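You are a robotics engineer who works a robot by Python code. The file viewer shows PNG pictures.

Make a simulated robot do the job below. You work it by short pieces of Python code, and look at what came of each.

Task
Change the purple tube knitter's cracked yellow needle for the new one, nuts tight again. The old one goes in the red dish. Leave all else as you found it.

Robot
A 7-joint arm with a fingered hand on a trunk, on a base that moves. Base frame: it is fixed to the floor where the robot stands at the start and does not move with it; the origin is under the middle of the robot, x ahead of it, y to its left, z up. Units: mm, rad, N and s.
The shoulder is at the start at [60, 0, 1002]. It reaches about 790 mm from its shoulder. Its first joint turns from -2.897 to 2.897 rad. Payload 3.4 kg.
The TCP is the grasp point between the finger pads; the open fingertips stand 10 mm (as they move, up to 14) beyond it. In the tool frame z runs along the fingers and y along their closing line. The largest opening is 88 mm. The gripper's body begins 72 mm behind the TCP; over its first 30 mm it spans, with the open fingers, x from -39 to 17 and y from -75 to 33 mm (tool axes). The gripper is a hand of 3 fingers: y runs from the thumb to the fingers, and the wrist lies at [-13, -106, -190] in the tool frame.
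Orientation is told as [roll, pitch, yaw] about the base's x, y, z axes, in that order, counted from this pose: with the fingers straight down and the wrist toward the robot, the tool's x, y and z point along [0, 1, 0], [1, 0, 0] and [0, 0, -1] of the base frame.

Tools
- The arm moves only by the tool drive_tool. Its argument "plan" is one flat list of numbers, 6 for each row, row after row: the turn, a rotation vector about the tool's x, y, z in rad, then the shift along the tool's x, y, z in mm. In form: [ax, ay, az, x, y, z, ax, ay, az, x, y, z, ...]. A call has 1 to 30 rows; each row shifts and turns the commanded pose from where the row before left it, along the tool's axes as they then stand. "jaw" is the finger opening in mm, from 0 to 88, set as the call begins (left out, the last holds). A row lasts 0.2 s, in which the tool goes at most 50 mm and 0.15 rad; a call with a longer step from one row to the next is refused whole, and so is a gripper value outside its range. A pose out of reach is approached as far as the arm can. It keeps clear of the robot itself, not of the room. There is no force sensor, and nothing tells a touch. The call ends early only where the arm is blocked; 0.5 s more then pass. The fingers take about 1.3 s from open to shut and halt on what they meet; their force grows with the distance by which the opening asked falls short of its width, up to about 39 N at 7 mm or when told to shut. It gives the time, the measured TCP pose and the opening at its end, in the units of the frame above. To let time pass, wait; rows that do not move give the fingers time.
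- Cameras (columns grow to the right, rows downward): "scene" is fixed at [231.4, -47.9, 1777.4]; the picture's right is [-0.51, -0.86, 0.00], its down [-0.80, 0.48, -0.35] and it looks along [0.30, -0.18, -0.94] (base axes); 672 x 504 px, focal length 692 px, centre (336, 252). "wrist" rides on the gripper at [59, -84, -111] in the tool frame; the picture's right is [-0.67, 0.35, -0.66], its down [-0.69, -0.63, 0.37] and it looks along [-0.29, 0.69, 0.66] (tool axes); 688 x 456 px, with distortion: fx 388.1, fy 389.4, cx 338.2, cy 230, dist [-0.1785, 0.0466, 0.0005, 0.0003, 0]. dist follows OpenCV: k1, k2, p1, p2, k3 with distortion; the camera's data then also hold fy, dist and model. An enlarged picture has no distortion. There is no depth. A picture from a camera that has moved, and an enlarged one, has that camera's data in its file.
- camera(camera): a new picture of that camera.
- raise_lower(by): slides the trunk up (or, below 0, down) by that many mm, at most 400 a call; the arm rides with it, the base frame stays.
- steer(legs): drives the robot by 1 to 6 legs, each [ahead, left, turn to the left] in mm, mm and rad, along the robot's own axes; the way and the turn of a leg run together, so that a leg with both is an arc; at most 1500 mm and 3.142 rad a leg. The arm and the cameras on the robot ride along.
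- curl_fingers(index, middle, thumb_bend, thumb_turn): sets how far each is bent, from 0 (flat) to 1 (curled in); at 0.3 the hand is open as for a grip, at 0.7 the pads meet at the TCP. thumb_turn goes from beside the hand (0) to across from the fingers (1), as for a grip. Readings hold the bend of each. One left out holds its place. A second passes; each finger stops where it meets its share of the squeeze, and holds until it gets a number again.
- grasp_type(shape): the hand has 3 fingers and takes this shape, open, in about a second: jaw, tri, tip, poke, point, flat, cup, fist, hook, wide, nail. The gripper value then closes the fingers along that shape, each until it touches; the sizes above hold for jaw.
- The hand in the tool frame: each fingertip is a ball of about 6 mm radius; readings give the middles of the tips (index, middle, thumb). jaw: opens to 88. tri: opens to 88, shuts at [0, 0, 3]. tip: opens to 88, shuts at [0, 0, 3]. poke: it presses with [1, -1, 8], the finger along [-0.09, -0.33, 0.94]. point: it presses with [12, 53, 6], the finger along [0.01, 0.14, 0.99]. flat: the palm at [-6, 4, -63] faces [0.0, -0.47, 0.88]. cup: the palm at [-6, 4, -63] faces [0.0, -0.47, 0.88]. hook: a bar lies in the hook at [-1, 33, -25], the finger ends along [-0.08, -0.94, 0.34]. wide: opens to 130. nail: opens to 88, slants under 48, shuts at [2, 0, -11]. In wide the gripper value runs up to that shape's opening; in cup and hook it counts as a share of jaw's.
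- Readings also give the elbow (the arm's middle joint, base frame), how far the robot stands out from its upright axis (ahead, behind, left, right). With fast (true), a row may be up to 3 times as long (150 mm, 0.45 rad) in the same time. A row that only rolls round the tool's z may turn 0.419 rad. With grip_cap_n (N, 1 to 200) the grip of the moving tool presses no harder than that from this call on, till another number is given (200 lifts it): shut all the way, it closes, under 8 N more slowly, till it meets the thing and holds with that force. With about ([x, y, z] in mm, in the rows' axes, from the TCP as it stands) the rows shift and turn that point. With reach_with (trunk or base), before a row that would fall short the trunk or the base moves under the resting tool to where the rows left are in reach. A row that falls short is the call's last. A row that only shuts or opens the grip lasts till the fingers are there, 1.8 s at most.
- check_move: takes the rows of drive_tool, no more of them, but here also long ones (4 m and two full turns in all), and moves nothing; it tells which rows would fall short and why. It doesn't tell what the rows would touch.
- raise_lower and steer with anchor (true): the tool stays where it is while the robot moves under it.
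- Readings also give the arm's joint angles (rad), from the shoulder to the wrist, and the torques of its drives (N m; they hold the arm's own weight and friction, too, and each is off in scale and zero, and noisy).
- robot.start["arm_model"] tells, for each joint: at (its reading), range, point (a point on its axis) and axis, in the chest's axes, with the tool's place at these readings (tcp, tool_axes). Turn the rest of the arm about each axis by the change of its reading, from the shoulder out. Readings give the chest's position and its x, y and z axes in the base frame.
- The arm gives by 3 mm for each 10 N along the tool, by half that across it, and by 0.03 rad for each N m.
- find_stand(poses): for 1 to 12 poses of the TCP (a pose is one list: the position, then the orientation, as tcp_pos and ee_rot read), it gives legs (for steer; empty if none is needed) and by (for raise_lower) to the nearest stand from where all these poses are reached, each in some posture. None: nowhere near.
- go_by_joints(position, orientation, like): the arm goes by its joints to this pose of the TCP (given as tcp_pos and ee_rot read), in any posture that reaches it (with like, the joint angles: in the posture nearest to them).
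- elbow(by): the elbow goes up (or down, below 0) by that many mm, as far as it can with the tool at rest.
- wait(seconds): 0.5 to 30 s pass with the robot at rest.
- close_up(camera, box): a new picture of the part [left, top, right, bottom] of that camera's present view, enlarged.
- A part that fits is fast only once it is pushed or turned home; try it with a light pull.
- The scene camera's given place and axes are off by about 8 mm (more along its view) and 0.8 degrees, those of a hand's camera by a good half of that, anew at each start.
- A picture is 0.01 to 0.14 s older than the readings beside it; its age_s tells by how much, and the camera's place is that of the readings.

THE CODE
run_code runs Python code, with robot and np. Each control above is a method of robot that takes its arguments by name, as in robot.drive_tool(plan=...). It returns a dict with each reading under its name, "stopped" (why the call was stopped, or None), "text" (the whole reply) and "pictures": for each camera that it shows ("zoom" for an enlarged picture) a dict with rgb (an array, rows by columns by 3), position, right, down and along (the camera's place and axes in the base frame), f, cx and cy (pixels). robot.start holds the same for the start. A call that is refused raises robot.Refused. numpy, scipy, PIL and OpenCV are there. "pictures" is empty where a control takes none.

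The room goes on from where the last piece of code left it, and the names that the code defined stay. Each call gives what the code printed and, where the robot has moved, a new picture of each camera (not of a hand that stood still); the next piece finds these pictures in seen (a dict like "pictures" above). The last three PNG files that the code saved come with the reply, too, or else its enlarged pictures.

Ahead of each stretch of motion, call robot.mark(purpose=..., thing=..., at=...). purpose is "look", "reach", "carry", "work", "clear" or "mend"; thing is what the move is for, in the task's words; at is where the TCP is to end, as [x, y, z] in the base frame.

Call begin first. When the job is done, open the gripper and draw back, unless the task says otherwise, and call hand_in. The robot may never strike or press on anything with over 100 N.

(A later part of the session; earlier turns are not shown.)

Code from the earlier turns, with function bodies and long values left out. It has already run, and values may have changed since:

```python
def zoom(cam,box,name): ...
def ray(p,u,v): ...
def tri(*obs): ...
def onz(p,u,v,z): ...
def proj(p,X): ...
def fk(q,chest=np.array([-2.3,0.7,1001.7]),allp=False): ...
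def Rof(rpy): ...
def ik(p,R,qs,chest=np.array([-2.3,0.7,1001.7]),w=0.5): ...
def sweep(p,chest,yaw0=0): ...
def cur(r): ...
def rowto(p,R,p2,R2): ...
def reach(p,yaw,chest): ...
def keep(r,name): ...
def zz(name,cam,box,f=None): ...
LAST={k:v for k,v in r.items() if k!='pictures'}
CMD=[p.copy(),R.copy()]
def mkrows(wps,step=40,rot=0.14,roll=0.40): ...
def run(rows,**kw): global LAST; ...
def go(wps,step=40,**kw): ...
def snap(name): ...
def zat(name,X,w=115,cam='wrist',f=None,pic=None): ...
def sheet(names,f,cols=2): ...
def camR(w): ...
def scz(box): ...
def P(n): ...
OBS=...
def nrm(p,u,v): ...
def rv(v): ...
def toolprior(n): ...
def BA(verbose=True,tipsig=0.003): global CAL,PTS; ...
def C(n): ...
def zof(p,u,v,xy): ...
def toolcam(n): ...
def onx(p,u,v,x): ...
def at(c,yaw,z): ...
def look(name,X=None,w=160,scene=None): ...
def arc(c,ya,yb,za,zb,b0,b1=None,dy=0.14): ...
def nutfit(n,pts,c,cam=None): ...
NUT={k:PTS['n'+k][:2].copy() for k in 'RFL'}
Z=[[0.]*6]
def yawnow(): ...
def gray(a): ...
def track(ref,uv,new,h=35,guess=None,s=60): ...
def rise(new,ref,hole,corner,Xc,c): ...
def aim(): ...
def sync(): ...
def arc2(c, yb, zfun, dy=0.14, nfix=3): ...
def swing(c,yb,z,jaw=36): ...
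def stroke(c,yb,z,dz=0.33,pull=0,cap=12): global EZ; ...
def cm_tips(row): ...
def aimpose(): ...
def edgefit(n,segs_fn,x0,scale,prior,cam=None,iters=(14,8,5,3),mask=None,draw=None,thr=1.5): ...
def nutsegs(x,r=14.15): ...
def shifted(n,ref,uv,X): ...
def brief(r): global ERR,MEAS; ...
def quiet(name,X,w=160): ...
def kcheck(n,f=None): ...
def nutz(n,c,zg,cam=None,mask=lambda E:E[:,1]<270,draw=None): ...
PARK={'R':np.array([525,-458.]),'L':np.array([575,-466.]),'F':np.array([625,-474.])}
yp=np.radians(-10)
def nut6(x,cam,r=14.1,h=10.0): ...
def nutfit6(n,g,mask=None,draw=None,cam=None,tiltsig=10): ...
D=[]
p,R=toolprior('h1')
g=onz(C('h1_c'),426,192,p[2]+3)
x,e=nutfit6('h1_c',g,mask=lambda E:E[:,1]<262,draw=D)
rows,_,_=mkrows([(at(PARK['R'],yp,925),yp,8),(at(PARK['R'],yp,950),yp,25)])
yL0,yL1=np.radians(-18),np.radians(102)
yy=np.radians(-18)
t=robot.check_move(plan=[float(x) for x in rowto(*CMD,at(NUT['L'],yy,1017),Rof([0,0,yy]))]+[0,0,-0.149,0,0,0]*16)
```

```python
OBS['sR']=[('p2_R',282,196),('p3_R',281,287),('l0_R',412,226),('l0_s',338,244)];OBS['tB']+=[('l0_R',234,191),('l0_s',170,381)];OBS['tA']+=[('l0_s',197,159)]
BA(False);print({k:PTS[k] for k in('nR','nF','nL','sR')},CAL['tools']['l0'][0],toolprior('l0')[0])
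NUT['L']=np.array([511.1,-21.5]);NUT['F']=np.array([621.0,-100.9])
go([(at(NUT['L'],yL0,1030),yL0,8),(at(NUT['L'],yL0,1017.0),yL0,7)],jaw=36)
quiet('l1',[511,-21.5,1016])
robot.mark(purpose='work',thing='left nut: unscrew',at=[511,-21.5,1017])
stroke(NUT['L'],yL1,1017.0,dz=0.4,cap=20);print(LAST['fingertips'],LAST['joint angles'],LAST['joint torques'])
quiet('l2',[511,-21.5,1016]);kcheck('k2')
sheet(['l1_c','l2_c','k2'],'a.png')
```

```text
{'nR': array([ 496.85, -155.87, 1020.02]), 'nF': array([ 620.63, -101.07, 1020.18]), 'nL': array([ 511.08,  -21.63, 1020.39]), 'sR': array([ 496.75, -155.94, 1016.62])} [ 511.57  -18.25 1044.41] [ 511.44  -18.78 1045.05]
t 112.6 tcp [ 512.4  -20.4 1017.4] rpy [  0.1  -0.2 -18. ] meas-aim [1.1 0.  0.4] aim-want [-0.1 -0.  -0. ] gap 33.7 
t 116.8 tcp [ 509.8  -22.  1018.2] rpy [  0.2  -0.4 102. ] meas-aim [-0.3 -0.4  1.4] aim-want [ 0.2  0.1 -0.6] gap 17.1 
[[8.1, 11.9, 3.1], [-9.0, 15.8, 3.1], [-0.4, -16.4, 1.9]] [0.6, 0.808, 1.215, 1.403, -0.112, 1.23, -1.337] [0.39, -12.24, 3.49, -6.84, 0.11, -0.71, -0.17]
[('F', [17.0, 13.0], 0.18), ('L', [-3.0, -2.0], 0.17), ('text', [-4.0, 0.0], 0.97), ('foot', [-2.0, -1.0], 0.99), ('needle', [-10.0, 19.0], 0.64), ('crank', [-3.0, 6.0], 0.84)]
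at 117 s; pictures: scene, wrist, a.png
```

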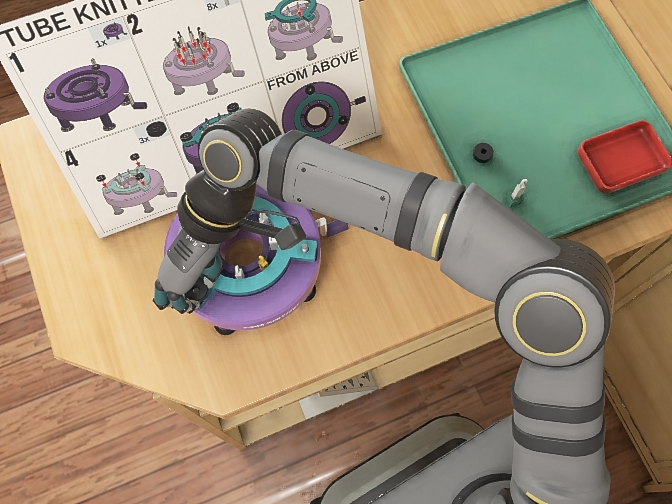

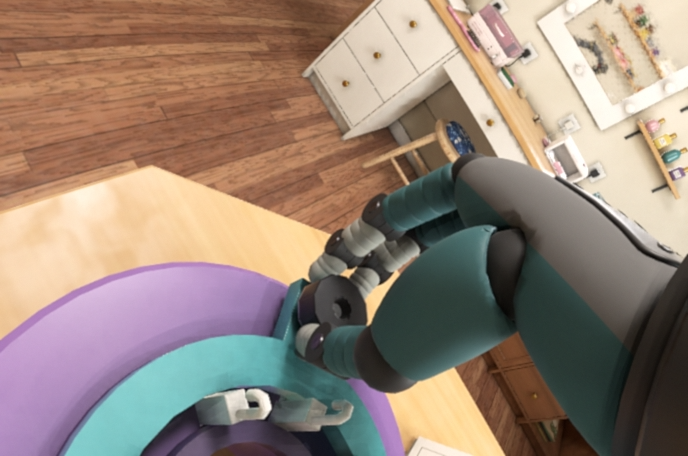

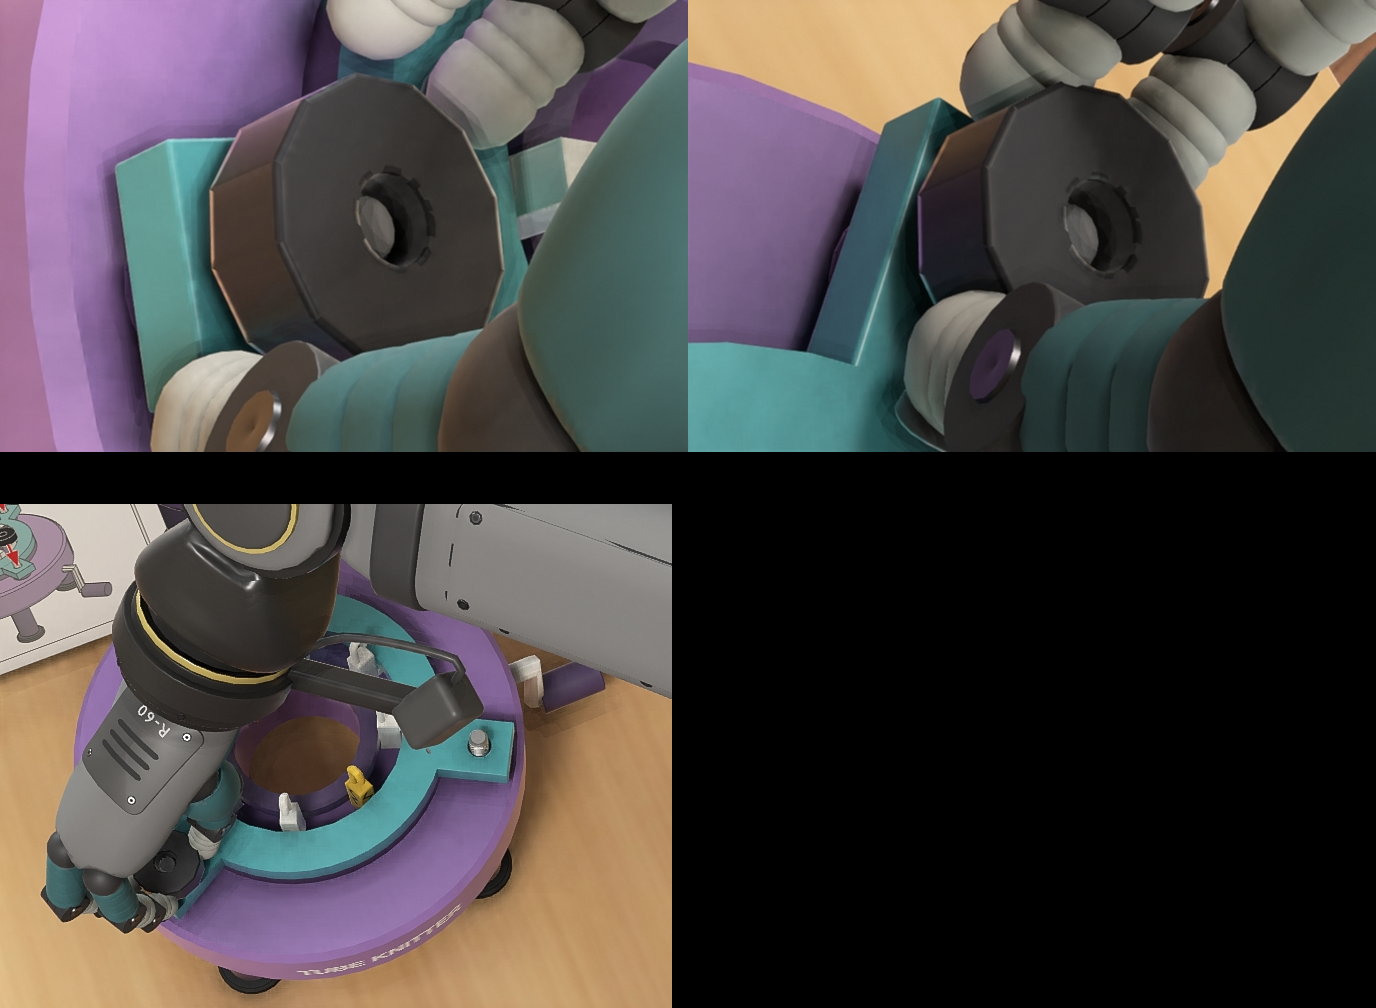

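```python
x,e=nutfit6('l2_c',onz(C('l2_c'),415,224,1020.4),mask=lambda E:E[:,1]<275);print(x,e, onz(C('l2_c'),415,224,1020.4))
REFL=('l2_c',(167,364),onz(C('l2_c'),167,364,1005.2));cL=onz(C('l2_c'),415,224,1020.4)[:2]
def measure(n,REF,c0,zg,draw=None):
    k,sc=track(REF[0],REF[1],n,40);d=onz(C(n),*k,1005.2)-REF[2]
    x,e=nutz(n,c0,zg,shifted(n,*REF),draw=draw);return x,e,d[:2],sc
print(measure('l2_c',REFL,cL,1020.4))
NUT['L']=np.array([510.9,-21.0]);zt=1020.4;D=[];li=2
def loosen(key,REF,c0,ya,yb,count,pull=0,pre='l'):
    global zt,li
    for k in range(count):
        li+=1;n='%s%d'%(pre,li);dz=1.25*abs(yb-ya)/2/np.pi*0.96
        swing(NUT[key],ya,zt-3.3);stroke(NUT[key],yb,zt-3.3,dz=dz,pull=pull,cap=10)
        quiet(n,np.r_[NUT[key],zt-4]);x,e,d,sc=measure(n+'_c',REF,c0,zt+dz,D)
        print('  nut',x,round(e,2),'at',c0+d,round(sc,2),LAST['joint torques'])
        if sc>0.85 and np.linalg.norm(c0+d-NUT[key])<3: NUT[key]=NUT[key]+0.35*(c0+d-NUT[key])
        else: print('  check');break
        if x[0]>zt+dz+0.6 or x[0]<zt-0.1: print('  check');break
        zt=0.5*(x[0]+zt+dz)
loosen('L',REFL,cL,yL0,yL1,3)
kcheck('k3')
sheet(D+['k3'],'a.png')
```

```text
[ 513.3   -21.68 1021.76   28.87   -2.4     0.93] 0.07 [ 513.67  -20.31 1020.4 ]
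(array([1019.98,    0.48]), np.float64(0.24457357468413396), array([0., 0.]), 1.0)
t 121.4 tcp [ 511.3  -20.5 1016.4] rpy [  0.  -0. -18.] meas-aim [-0.2 -0.8 -0.8] aim-want [0.3 0.2 0.1] gap 37.2 
t 126.1 tcp [ 509.9  -22.4 1017.7] rpy [ -0.    0.2 102.1] meas-aim [ 0.8 -0.3  0.4] aim-want [-0.6 -0.8 -0.2] gap 19.6 
  nut [1020.8     0.22] 0.27 at [513.31 -20.81] 0.98 [0.35, -10.98, 2.92, -3.55, 0.08, 0.71, 0.05]
t 130.7 tcp [ 512.8  -19.3 1017.9] rpy [ -0.1  -0.4 -18.2] meas-aim [ 0.1 -0.4  0.6] aim-want [ 0.7  1.  -0.2] gap 36.4 
t 135.2 tcp [ 511.3  -22.4 1017.4] rpy [ -0.1   0.1 101.9] meas-aim [ 1.7 -1.  -0.2] aim-want [-1.  -0.2 -0.3] gap 20.7 
  nut [1020.82   -0.73] 0.3 at [513.68 -20.89] 0.97 [0.73, -10.68, 3.08, -2.62, 0.24, 0.84, 0.09]
t 140.0 tcp [ 513.4  -18.7 1018.4] rpy [  0.2   0.  -18.2] meas-aim [-0.   1.2  1. ] aim-want [ 0.7 -0.1 -0.3] gap 33.7 
t 144.2 tcp [ 510.2  -21.5 1018.7] rpy [ -0.3  -0.1 102.2] meas-aim [-0.3  0.1  0.4] aim-want [-0.8 -0.4  0.2] gap 19.4 
  nut [1021.27   -6.98] 0.29 at [513.02 -19.88] 0.99 [-0.13, -10.61, 2.44, -4.76, 0.01, -0.26, -0.1]
[('F', [20.0, 18.0], 0.25), ('L', [-1.0, -2.0], 0.17), ('text', [-4.0, 0.0], 0.96), ('foot', [-2.0, -1.0], 0.99), ('needle', [-13.0, 19.0], 0.63), ('crank', [-20.0, 15.0], 0.75)]
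at 144 s; pictures: scene, wrist, a.png
```

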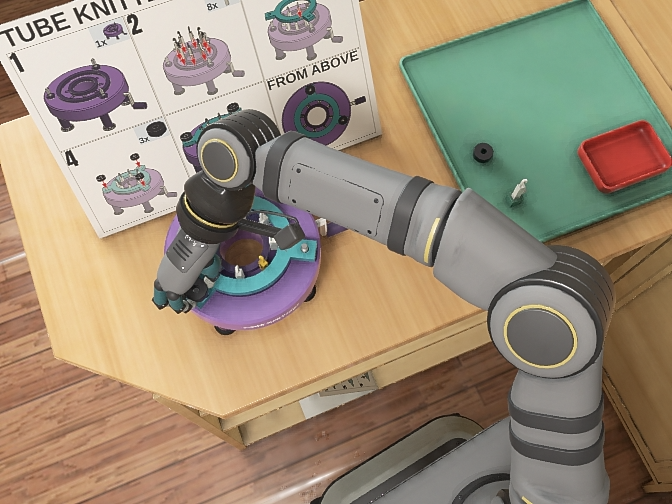

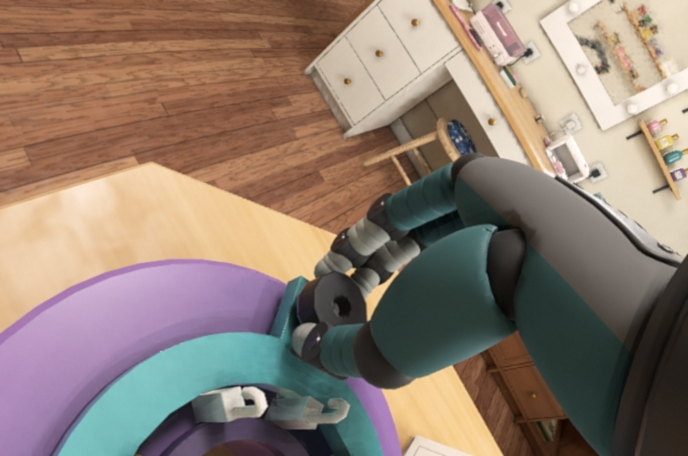

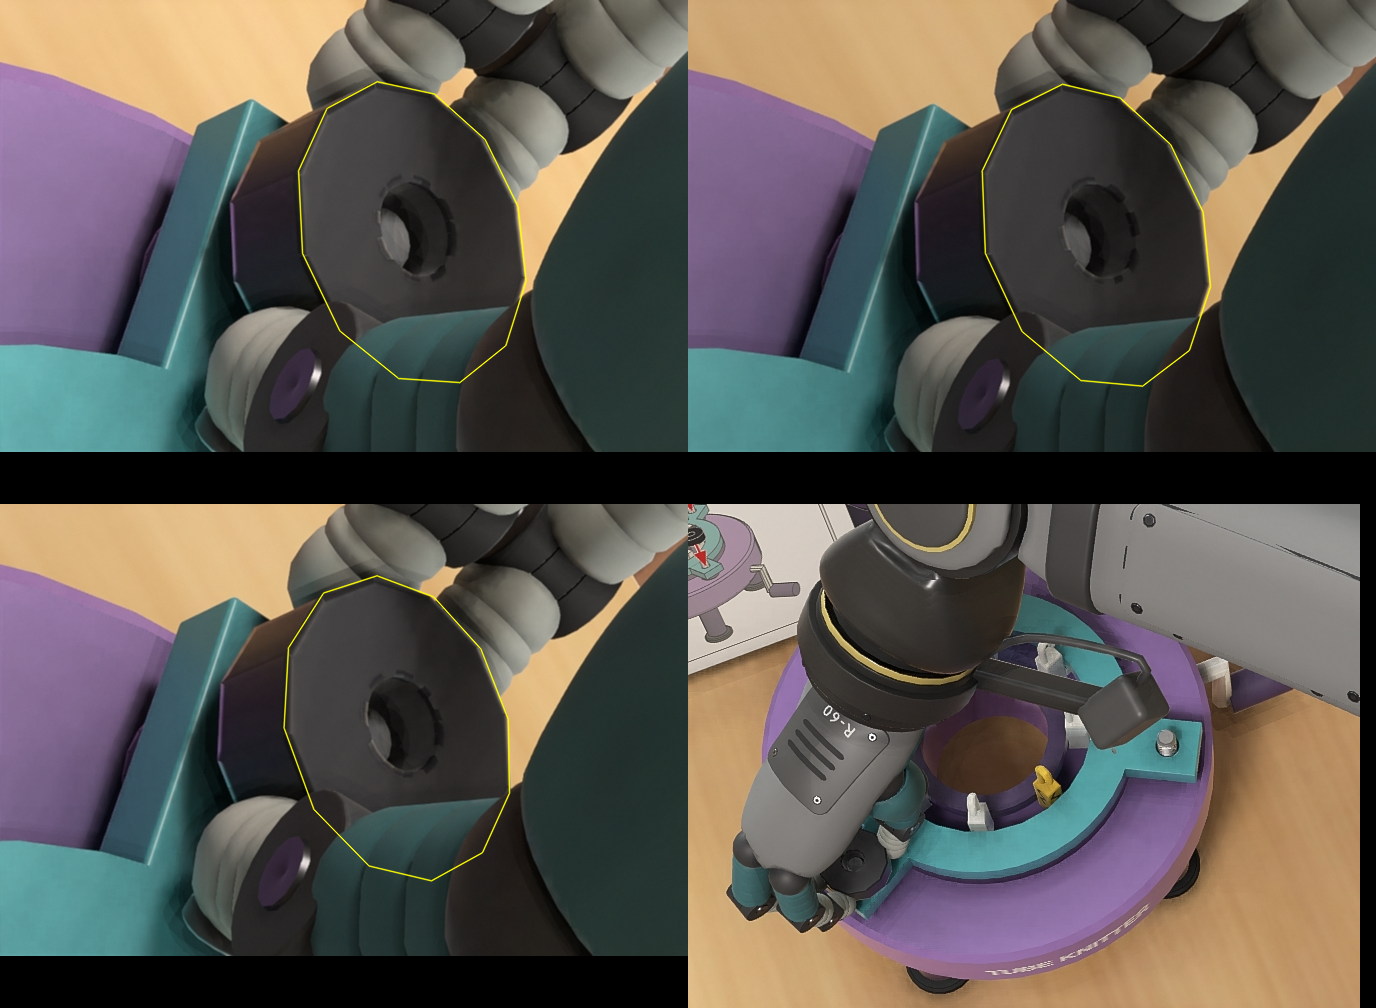

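```python
D=[];zt=1021.5
loosen('L',REFL,cL,yL0,yL1,4)
print(li,zt)
if li==9: loosen('L',REFL,cL,yL0,yL1,2,pull=2.4)
kcheck('k3')
sheet(D[-3:]+['k3'],'a.png')
```

```text
t 148.8 tcp [ 513.1  -18.6 1018.4] rpy [ -0.   -0.  -18.1] meas-aim [-0.4  0.2  0.4] aim-want [ 0.6  0.6 -0.2] gap 35.8 
t 153.3 tcp [ 510.1  -21.1 1018.4] rpy [ -0.2  -0.1 101.9] meas-aim [-1.  -0.2  0.2] aim-want [-0.4 -0.2 -0.4] gap 17.5 
  nut [1021.92   -7.28] 0.34 at [512.74 -20.39] 0.86 [0.29, -11.39, 2.82, -6.77, 0.07, -0.73, -0.19]
t 158.2 tcp [ 513.5  -19.3 1019.6] rpy [ -0.2  -0.1 -18.1] meas-aim [0.3 0.2 0.8] aim-want [ 0.2 -0.1  0.2] gap 32.5 
t 162.4 tcp [ 511.8  -21.1 1019.3] rpy [ -0.3  -0.1 102.1] meas-aim [ 1.  -0.8  1.1] aim-want [-0.7  0.4 -0.7] gap 17.7 
  nut [1022.09   -9.06] 0.31 at [513.07 -20.04] 0.95 [0.49, -10.48, 2.09, -4.65, -0.19, 0.14, -0.07]
t 167.2 tcp [ 513.6  -18.6 1020.8] rpy [ -0.2  -0.1 -17.9] meas-aim [-0.8  0.3  1.8] aim-want [1.2 0.3 0.1] gap 36.1 
t 171.6 tcp [ 510.4  -21.7 1020.1] rpy [ -0.2  -0.1 102.1] meas-aim [-0.8 -0.8  1. ] aim-want [-0.4 -0.4 -0.3] gap 20.7 
  nut [1022.43  -10.24] 0.29 at [513.63 -20.18] 0.98 [0.31, -11.43, 2.19, -6.37, 0.02, -0.53, -0.15]
t 176.6 tcp [ 513.7  -18.8 1021.5] rpy [ -0.2   0.  -18.1] meas-aim [0.6 0.4 1.9] aim-want [-0.3 -0.1  0.4] gap 35.3 
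t 181.2 tcp [ 510.7  -20.2 1020.6] rpy [ -0.1  -0.2 101.9] meas-aim [-0.9 -0.2  1.4] aim-want [-0.3  0.5 -0.4] gap 19.4 
  nut [1022.55  -10.7 ] 0.28 at [514.08 -19.75] 0.98 [-0.17, -11.63, 2.74, -7.13, 0.23, -0.92, -0.2]
9 1022.7336675126269
t 185.8 tcp [ 515.1  -19.  1020.3] rpy [ -0.2  -0.2 -17.9] meas-aim [1.4 0.1 1. ] aim-want [-0.  -0.1 -0.1] gap 37.0 
t 190.5 tcp [ 512.1  -19.4 1021.5] rpy [ -0.1  -0.2 102. ] meas-aim [-0.   0.6 -0.7] aim-want [-0.2  0.3 -0. ] gap 19.2 
  nut [1022.38   15.1 ] 0.16 at [514.79 -18.74] 0.91 [0.66, -13.68, 3.06, -8.17, 0.35, -0.33, -0.11]
  check
[('F', [10.0, 9.0], 0.31), ('L', [20.0, 20.0], 0.31), ('text', [-8.0, -1.0], 0.97), ('foot', [-7.0, -3.0], 1.0), ('needle', [-20.0, 14.0], 0.63), ('crank', [-20.0, 20.0], 0.61)]
at 191 s; pictures: scene, wrist, a.png
```

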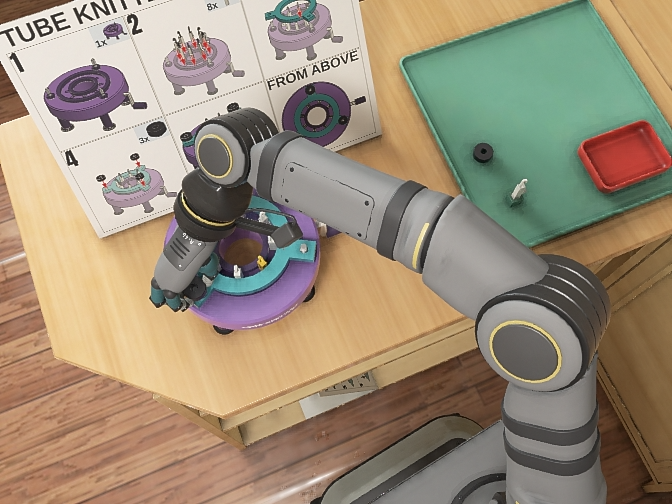

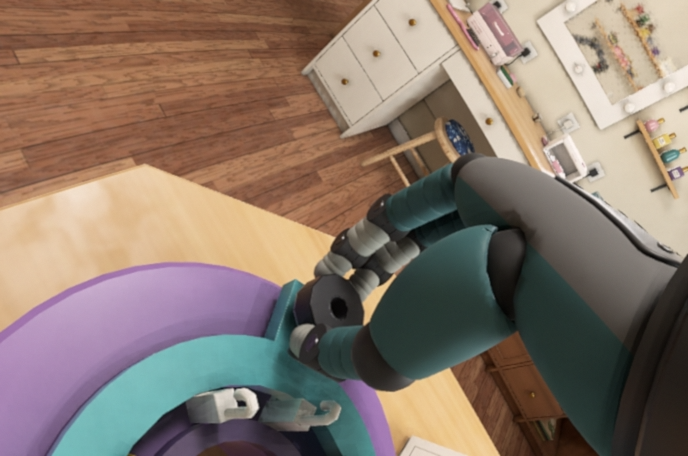

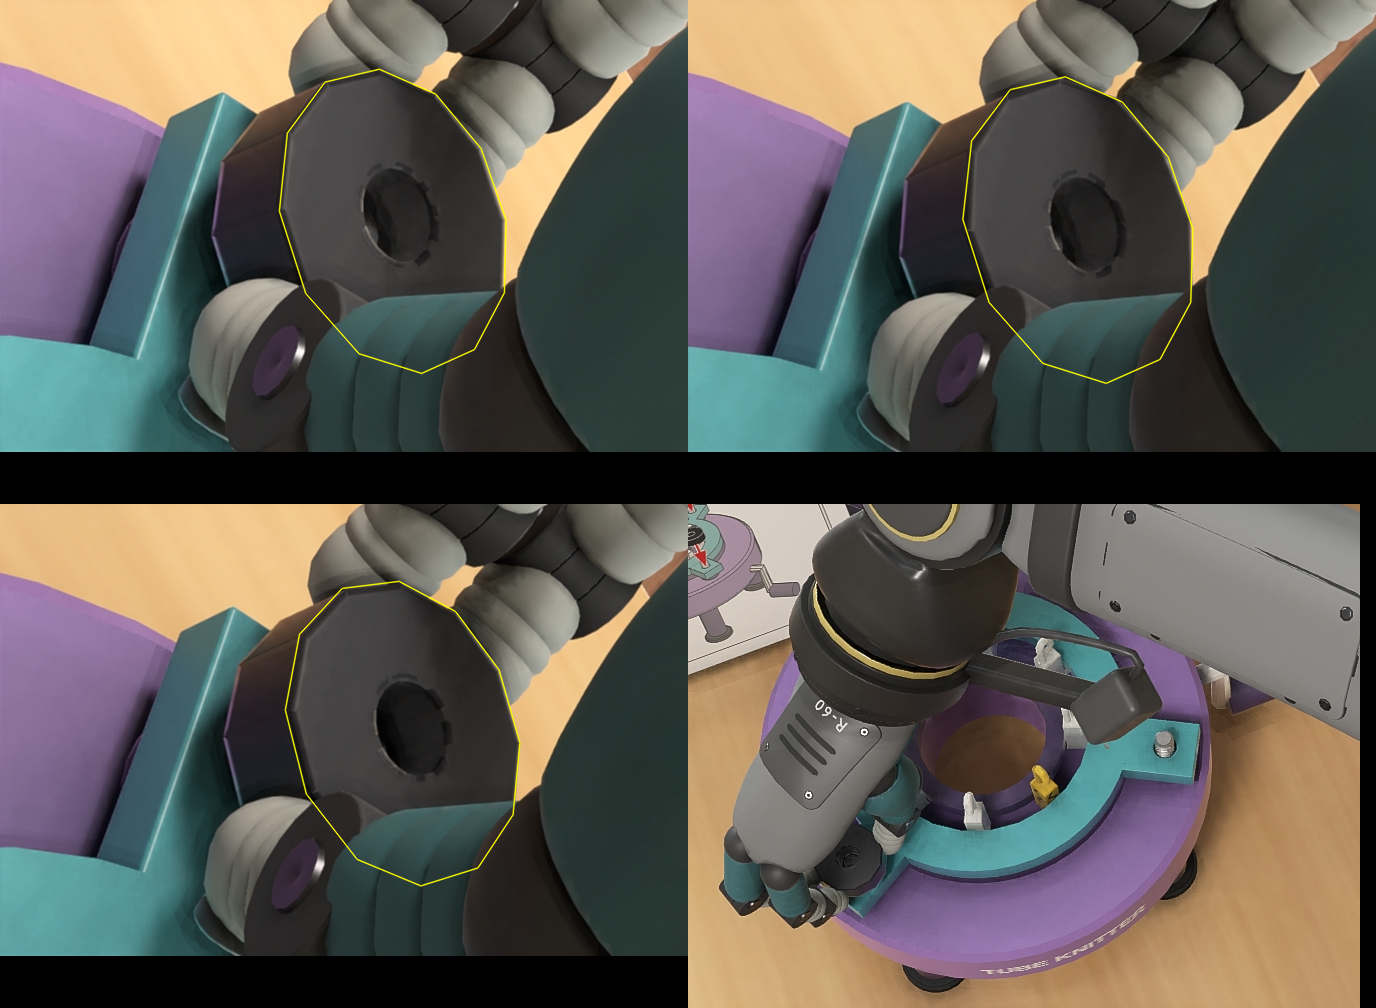

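```python
NUT['L']=np.array([513.6,-19.7]);zt=1023.3;D=[]
loosen('L',REFL,cL,yL0,yL1,1,pull=2.6)
kcheck('k3')
sheet(D[-3:]+['k3'],'a.png')
```

```text
t 195.1 tcp [ 514.5  -18.5 1020.4] rpy [  0.2  -0.4 -18. ] meas-aim [ 0.3 -0.1  0.4] aim-want [0.2 0.1 0. ] gap 35.7 
t 199.6 tcp [ 513.4  -21.5 1021.8] rpy [ -0.1  -0.  102.1] meas-aim [ 1.2 -0.8 -0.5] aim-want [-0.2 -0.7 -0.6] gap 19.8 
  nut [1025.75   19.4 ] 0.17 at [515.26 -20.44] 0.81 [-0.53, -11.51, 2.64, -5.54, 0.38, -0.02, -0.03]
  check
[('F', [7.0, 6.0], 0.32), ('L', [19.0, 20.0], 0.35), ('text', [-8.0, -1.0], 0.97), ('foot', [-7.0, -3.0], 1.0), ('needle', [-20.0, 11.0], 0.63), ('crank', [13.0, -20.0], 0.6)]
at 200 s; pictures: scene, wrist, a.png
```

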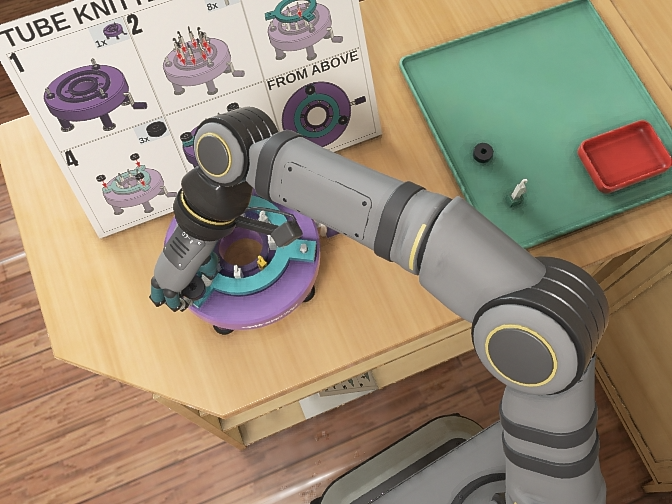

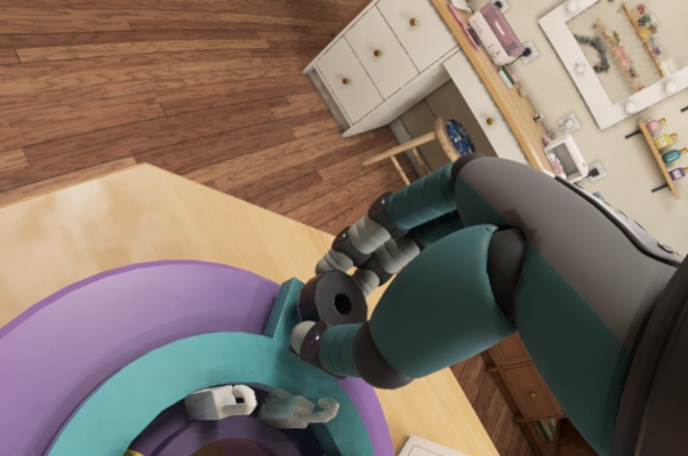

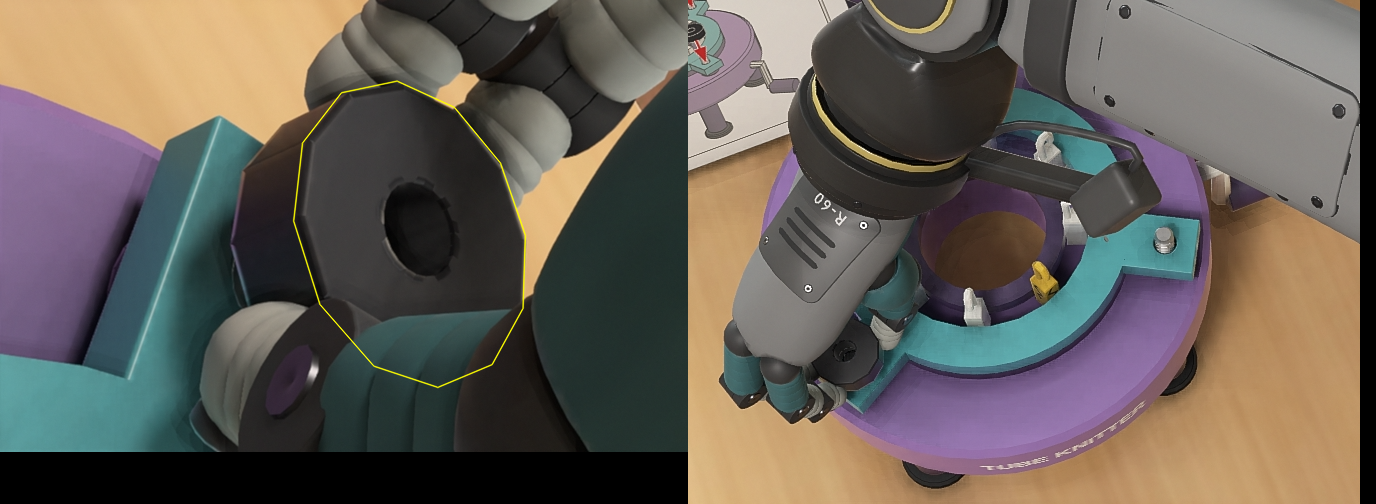

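```python
robot.mark(purpose='carry',thing='left nut to the tray',at=[575,-466,917])
p=CMD[0].copy()+[0.6,0,0]
go([(p+[0,0,6],yL1,3),(p+[0,0,16],yL1,10),(p+[0,0,38],np.radians(95),25),([520,-90,1075],np.radians(68),40),([545,-300,1065],np.radians(20),45),(at(PARK['L'],yp,1000)+[-5,30,0],np.radians(-5),45),(at(PARK['L'],yp,965),yp,30),(at(PARK['L'],yp,935),yp,15)])
quiet('h4',CMD[0]+[0,0,-5],w=200)
D=[];p,R=toolprior('h4')
def holeguess(n,z):
    p,R=toolprior(n.split('_')[0]);return p+R@np.array([-0.3,1.0,-z])
x,e=nutfit6('h4_c',holeguess('h4_c',3),mask=lambda E:E[:,1]<262,draw=D);print(x,e,'in tool',R.T@(x[:3]-p))
kcheck('k4');sheet(D+['k4'],'a.png')
```

```text
t 204.7 tcp [ 575.1 -465.2  934.7] rpy [ 0.1 -0.2 -9.8] meas-aim [ 0.1 -0.7 -0. ] aim-want [-0.2  0.3 -0.2] gap 19.7 
[ 577.36 -469.83  936.05   -4.72   -0.34    0.12] 0.06 in tool [-4.15  2.99 -1.3 ]
[('F', [1.0, -3.0], 0.98), ('L', [-7.0, -5.0], 0.38), ('text', [-8.0, -1.0], 0.97), ('foot', [-7.0, -3.0], 1.0), ('needle', [-3.0, -4.0], 1.0), ('crank', [0.0, 5.0], 0.99)]
at 205 s; pictures: scene, wrist, a.png
```

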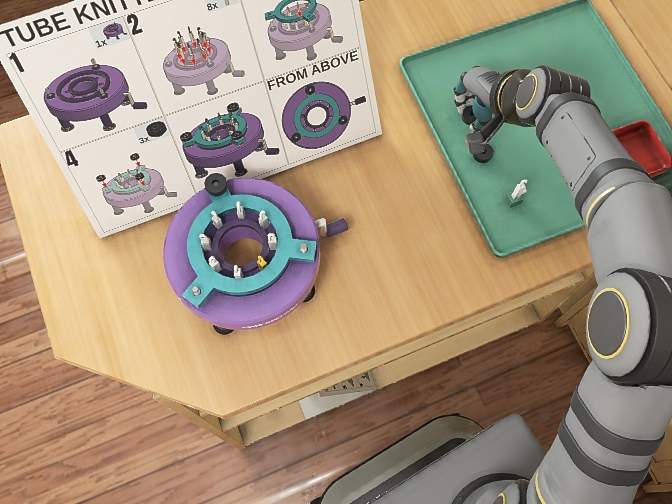

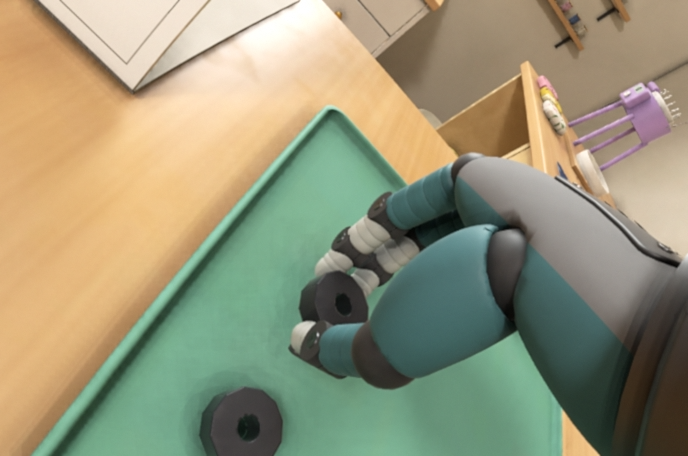

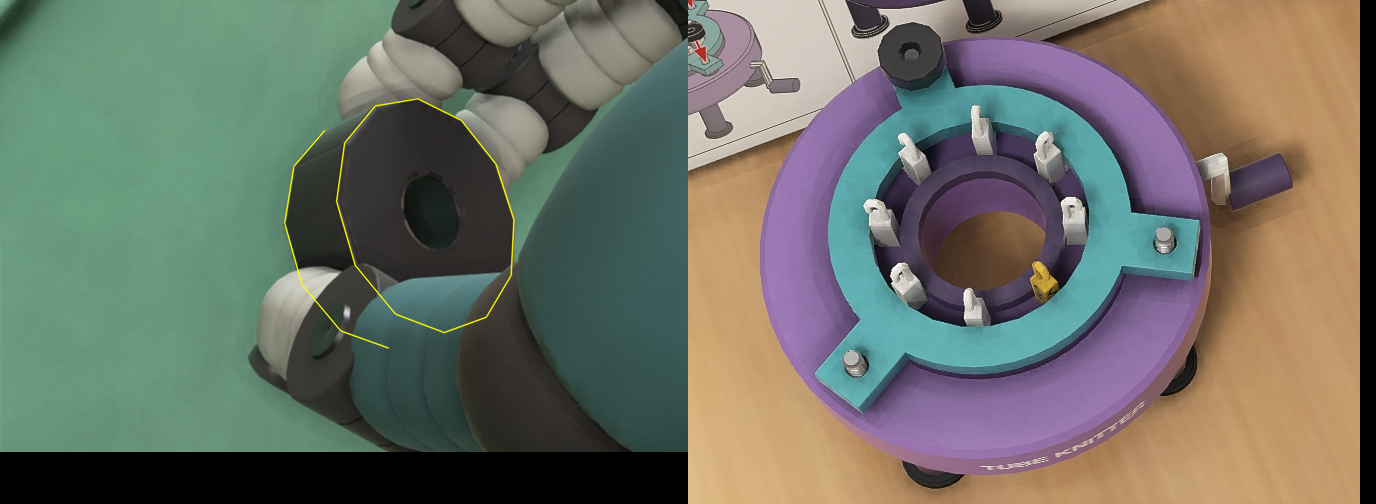

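```python
zat('h4_R',[526,-458,917],w=130);zz('h4_sR','scene',[455,131,511,173])
PARK['L']=np.array([582,-467.]);PARK['F']=np.array([640,-476.])
go([(at(PARK['L'],yp,925),yp,8),(at(PARK['L'],yp,917.3),yp,3)])
robot.mark(purpose='clear',thing='left nut on the tray',at=[582,-467,950])
rows,_,_=mkrows([(at(PARK['L'],yp,925)+[0,-1,0],yp,8),(at(PARK['L'],yp,950),yp,25)]);run(Z+rows,jaw=36)
quiet('h5',np.r_[PARK['L'],915],w=160)
# knitter pose from the scene camera
KP={'F':onz(C('z1'),222,57,1020),'L':onz(C('z1'),169,361,1020),'R':onz(C('z1'),479,227,1020)}
k=C('k4');sL=onz(k,164,358,1016.7);sR=onz(k,476,236,1016.7);nF=onz(k,223,53,1020);print(sL,sR,nF,KP)
for ya in (-70,-80,-90):
  yy=np.radians(ya)
  t=robot.check_move(plan=[float(x) for x in rowto(*CMD,at(NUT['F'],yy,1060),Rof([0,0,yy]))]+[0,0,0,0,0,43]+[0,0,-0.1,0,0,0]*28);print(ya,t['text'][:300])
sheet(['h4_R','h4_sR','h5_c'],'a.png')
```

```text
t 206.1 tcp [ 582.6 -465.9  916.9] rpy [ 0.1 -0.3 -9.8] meas-aim [ 0.3 -0.1 -0.3] aim-want [ 0.1  0.1 -0.1] gap 19.7 
t 208.5 tcp [ 582.3 -466.6  951.7] rpy [ 0.1 -0.3 -9.7] meas-aim [-0.1 -1.3  1.8] aim-want [ 0.2  0.5 -0.1] gap 35.1 
[ 514.7   -20.31 1016.7 ] [ 496.23 -153.75 1016.7 ] [ 621.4  -102.39 1020.  ] {'F': array([ 619.95, -101.17, 1020.  ]), 'L': array([ 511.33,  -21.54, 1020.  ]), 'R': array([ 497.86, -156.27, 1020.  ])}
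-70 every row is in reach
fingertips at the last pose, as now bent (base frame): [[616.0, -77.0, 1014.0], [632.0, -77.0, 1013.0], [622.0, -126.0, 1015.0]]
-80 every row is in reach
fingertips at the last pose, as now bent (base frame): [[620.0, -77.0, 1014.0], [636.0, -79.0, 1013.0], [618.0, -126.0, 1015.0]]
-90 would fall short: row 1 (row 1: the arm is stretched; short by 13.0 mm and 0.052 rad; another posture of the arm reaches the last pose; with reach_with the robot looks for a place from which the rows are in reach)
fingertips at the last pose, as now bent (base frame): [[625.0, -77.0, 1014.0], [640.0
at 208 s; pictures: scene, wrist, a.png
```

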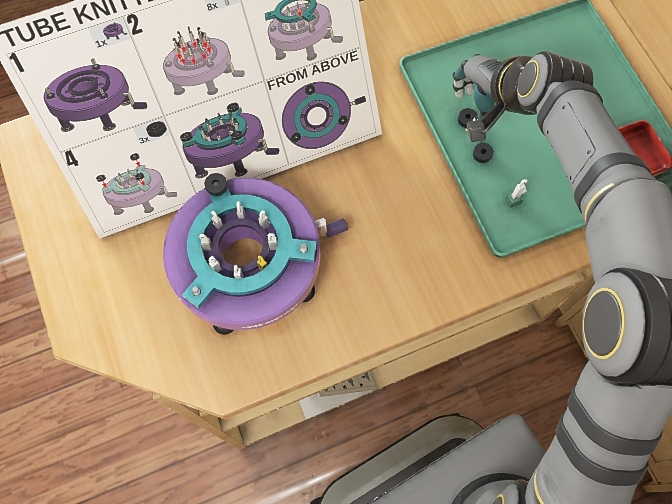

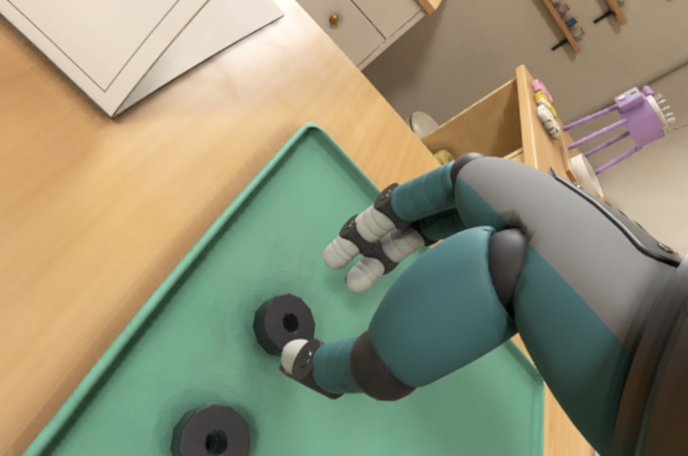

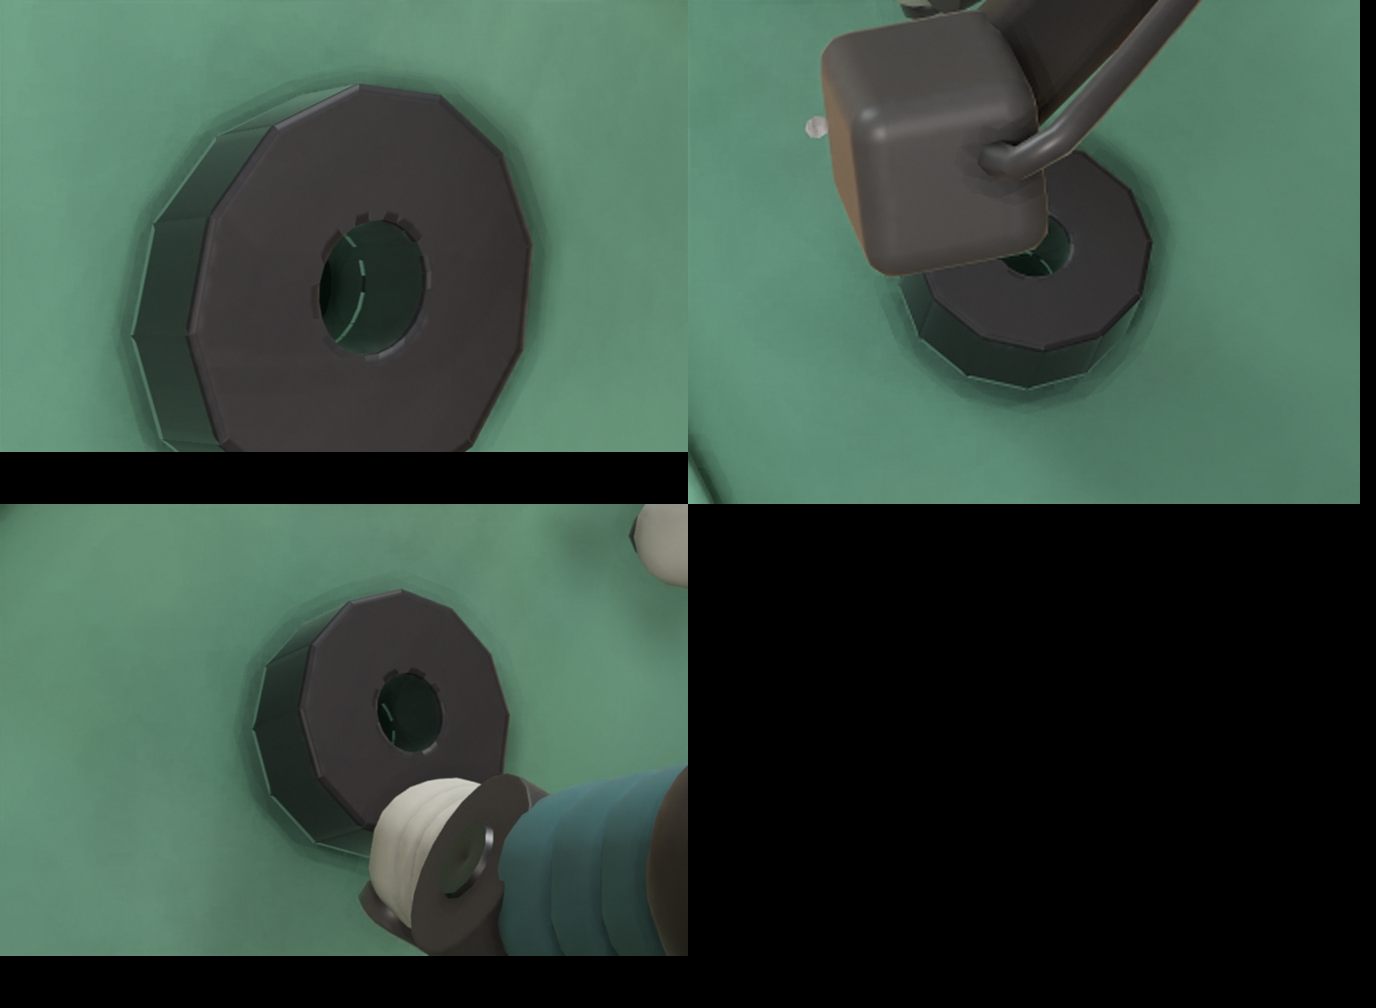

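```python
NUT['F']=np.array([622.0,-102.2]);yF0,yF1=np.radians(-65),np.radians(85)
robot.mark(purpose='reach',thing='far nut of the tube knitter',at=[622,-102,1018])
go([([583,-430,1000],np.radians(-16),40),([595,-300,1060],np.radians(-35),45),([615,-140,1066],np.radians(-60),45),(at(NUT['F'],yF0,1056)+[0,-5,0],yF0,30),(at(NUT['F'],yF0,1045),yF0,11)],jaw=34)
quiet('f0',np.r_[NUT['F'],1020],w=130);print(LAST['joint angles'],LAST['fingertips'])
print(proj(C('f0_c'),np.r_[NUT['F'],1020]))
D=[];print(nutfit6('f0_c',np.r_[NUT['F'],1020],mask=lambda E:E[:,1]<280,draw=D));sheet(D,'a.png',1)
```

```text
t 211.6 tcp [ 620.4 -100.1 1045.1] rpy [ -0.2  -0.1 -64.9] meas-aim [-2.8  1.9 -0.5] aim-want [ 0.1 -0.3  0.6] gap 34.0 
[-0.375, 0.696, 0.003, 0.969, -0.653, 1.463, 1.576] [[4.6, 22.6, 2.8], [-9.9, 23.1, 4.7], [-0.4, -24.0, 2.1]]
[[375.47 238.38]]
(array([ 621.06, -103.8 , 1017.42,   28.21,   -1.32,   -0.06]), np.float64(0.02))
at 212 s; pictures: scene, wrist, a.png
```

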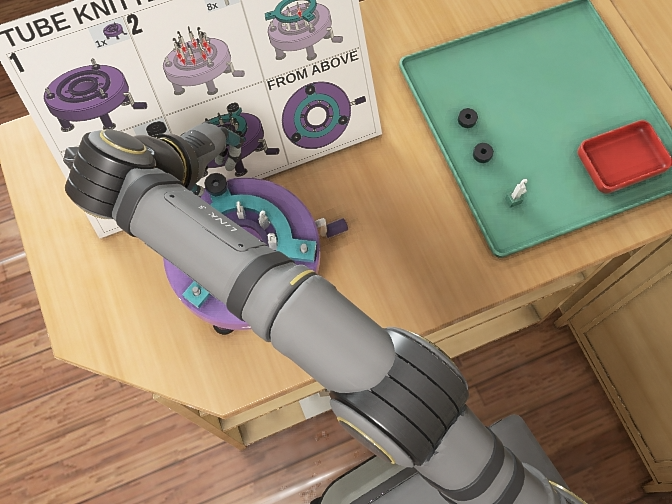

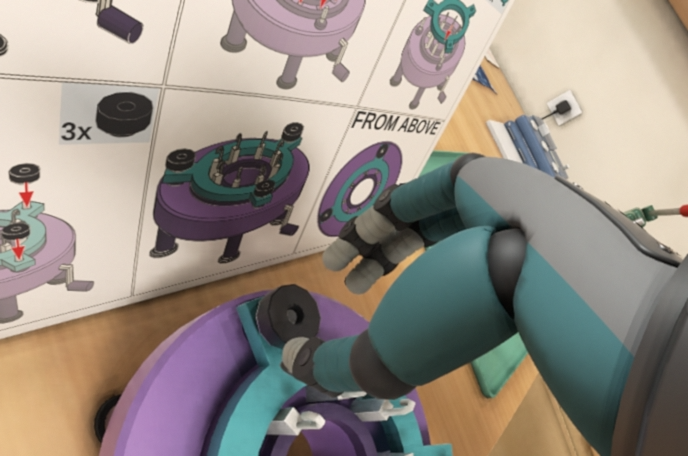

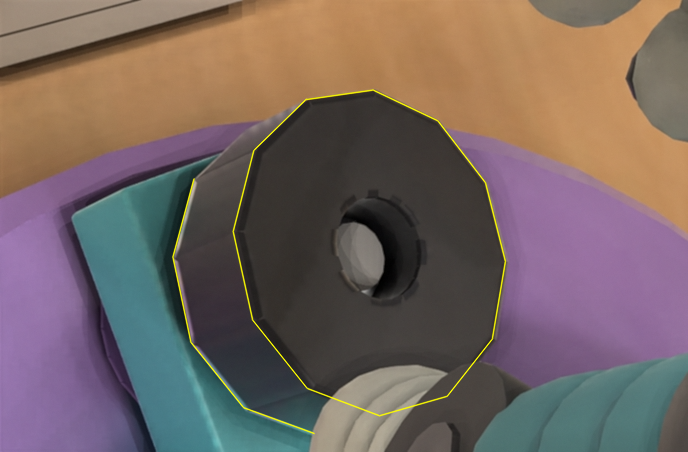

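```python
def nut6(x,cam,r=13.92,h=10.0):
    Rn=rv([x[4]/57.3,x[5]/57.3,0]);A=np.radians(x[3]+30*np.arange(13));L=np.c_[r*np.cos(A),r*np.sin(A),np.zeros(13)]
    return x[:3]+L@Rn.T,x[:3]+(L-[0,0,h])@Rn.T
print(onz(C('f0_c'),378,248,1020))
NUT['F']=np.array([621.8,-102.1]);b=np.array([-1.0,0.7,0])
go([(at(NUT['F'],yF0,1030)-b,yF0,8),(at(NUT['F'],yF0,1017.6)-b,yF0,7)])
quiet('f1',np.r_[NUT['F'],1016]);D=[];x,e=nutfit6('f1_c',np.r_[NUT['F'],1020],mask=lambda E:E[:,1]<280,draw=D);p,R=toolprior('f1');print(x,e,R.T@(x[:3]-p));sheet(D,'a.png',1)
```

```text
[ 621.2  -101.98 1020.  ]
t 212.9 tcp [ 623.4 -101.7 1019.2] rpy [ -0.1  -0.1 -64.8] meas-aim [-0.6  0.6  1.6] aim-want [ 0.1 -0.   0. ] gap 34.0 
[ 621.82 -103.73 1019.43   28.59   -1.81    0.17] 0.05 [-2.26  1.14 -0.18]
at 213 s; pictures: scene, wrist, a.png
```

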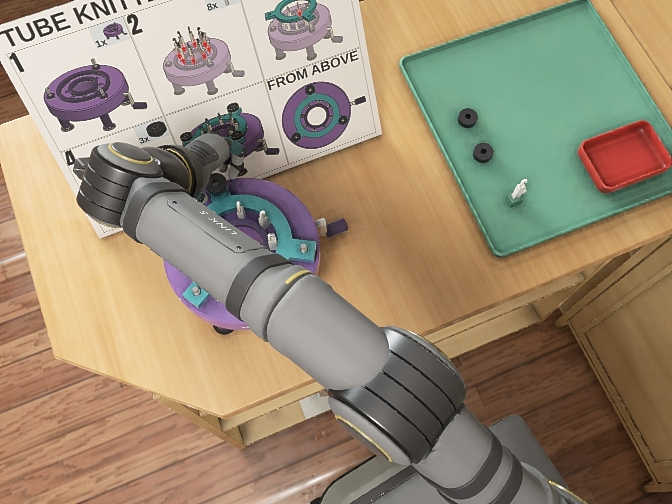

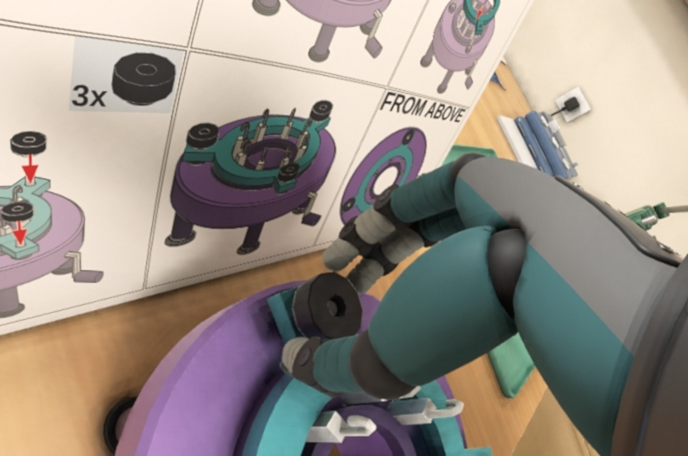

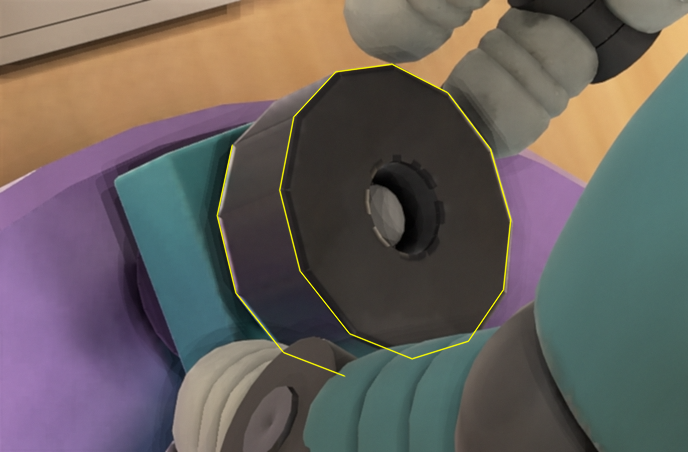

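```python
def stroke(c,yb,z,dz=0.33,pull=0,cap=12,pre=None):
    global EZ
    head=[]
    if pre is not None:
        keepc=[CMD[0].copy(),CMD[1].copy()];head,CMD[0],CMD[1]=mkrows([(CMD[0]+pre,CMD[1])])
    rows,pe,_=mkrows(arc2(c,yb,lambda s:z+dz*s+pull*max(0,(s-0.8)/0.2)),rot=0.1499)
    if pre is not None: CMD[0],CMD[1]=keepc
    return run(head+Z+rows,jaw=0,grip_cap_n=cap)
NUT['F']=np.array([621.9,-102.4])
robot.mark(purpose='work',thing='far nut: unscrew',at=[622,-102,1017])
stroke(NUT['F'],yF1,1016.6,dz=0.5,cap=18,pre=np.array([-0.7,-0.3,-1.5]));print(LAST['fingertips'],LAST['joint angles'],LAST['joint torques'])
quiet('f2',np.r_[NUT['F'],1016]);D=[];x,e=nutfit6('f2_c',np.r_[NUT['F'],1020.5],mask=lambda E:E[:,1]<280,draw=D);p,R=toolprior('f2');print(x,e,R.T@(x[:3]-p));kcheck('k5');sheet(D+['k5'],'a.png')
```

```text
t 217.7 tcp [ 620.7 -102.6 1016.5] rpy [-0.2 -0.2 85.1] meas-aim [ 0.9 -0.1  0.5] aim-want [-1.  -0.1 -1.2] gap 20.5 
[[4.4, 15.1, 2.8], [-10.1, 14.9, 3.0], [1.0, -15.8, 0.8]] [0.408, 0.988, 0.949, 0.838, -0.127, 1.379, -1.304] [0.43, -16.26, 2.77, -4.9, 0.17, -0.13, 0.0]
[ 623.5  -101.03 1019.14  -13.17   -0.57   -0.6 ] 0.12 [-2.69  1.81 -2.65]
[('F', [1.0, -4.0], 0.84), ('L', [-7.0, -5.0], 0.37), ('text', [-8.0, -1.0], 0.98), ('foot', [-7.0, -3.0], 1.0), ('needle', [-3.0, -4.0], 1.0), ('crank', [1.0, 4.0], 0.97)]
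at 218 s; pictures: scene, wrist, a.png
```

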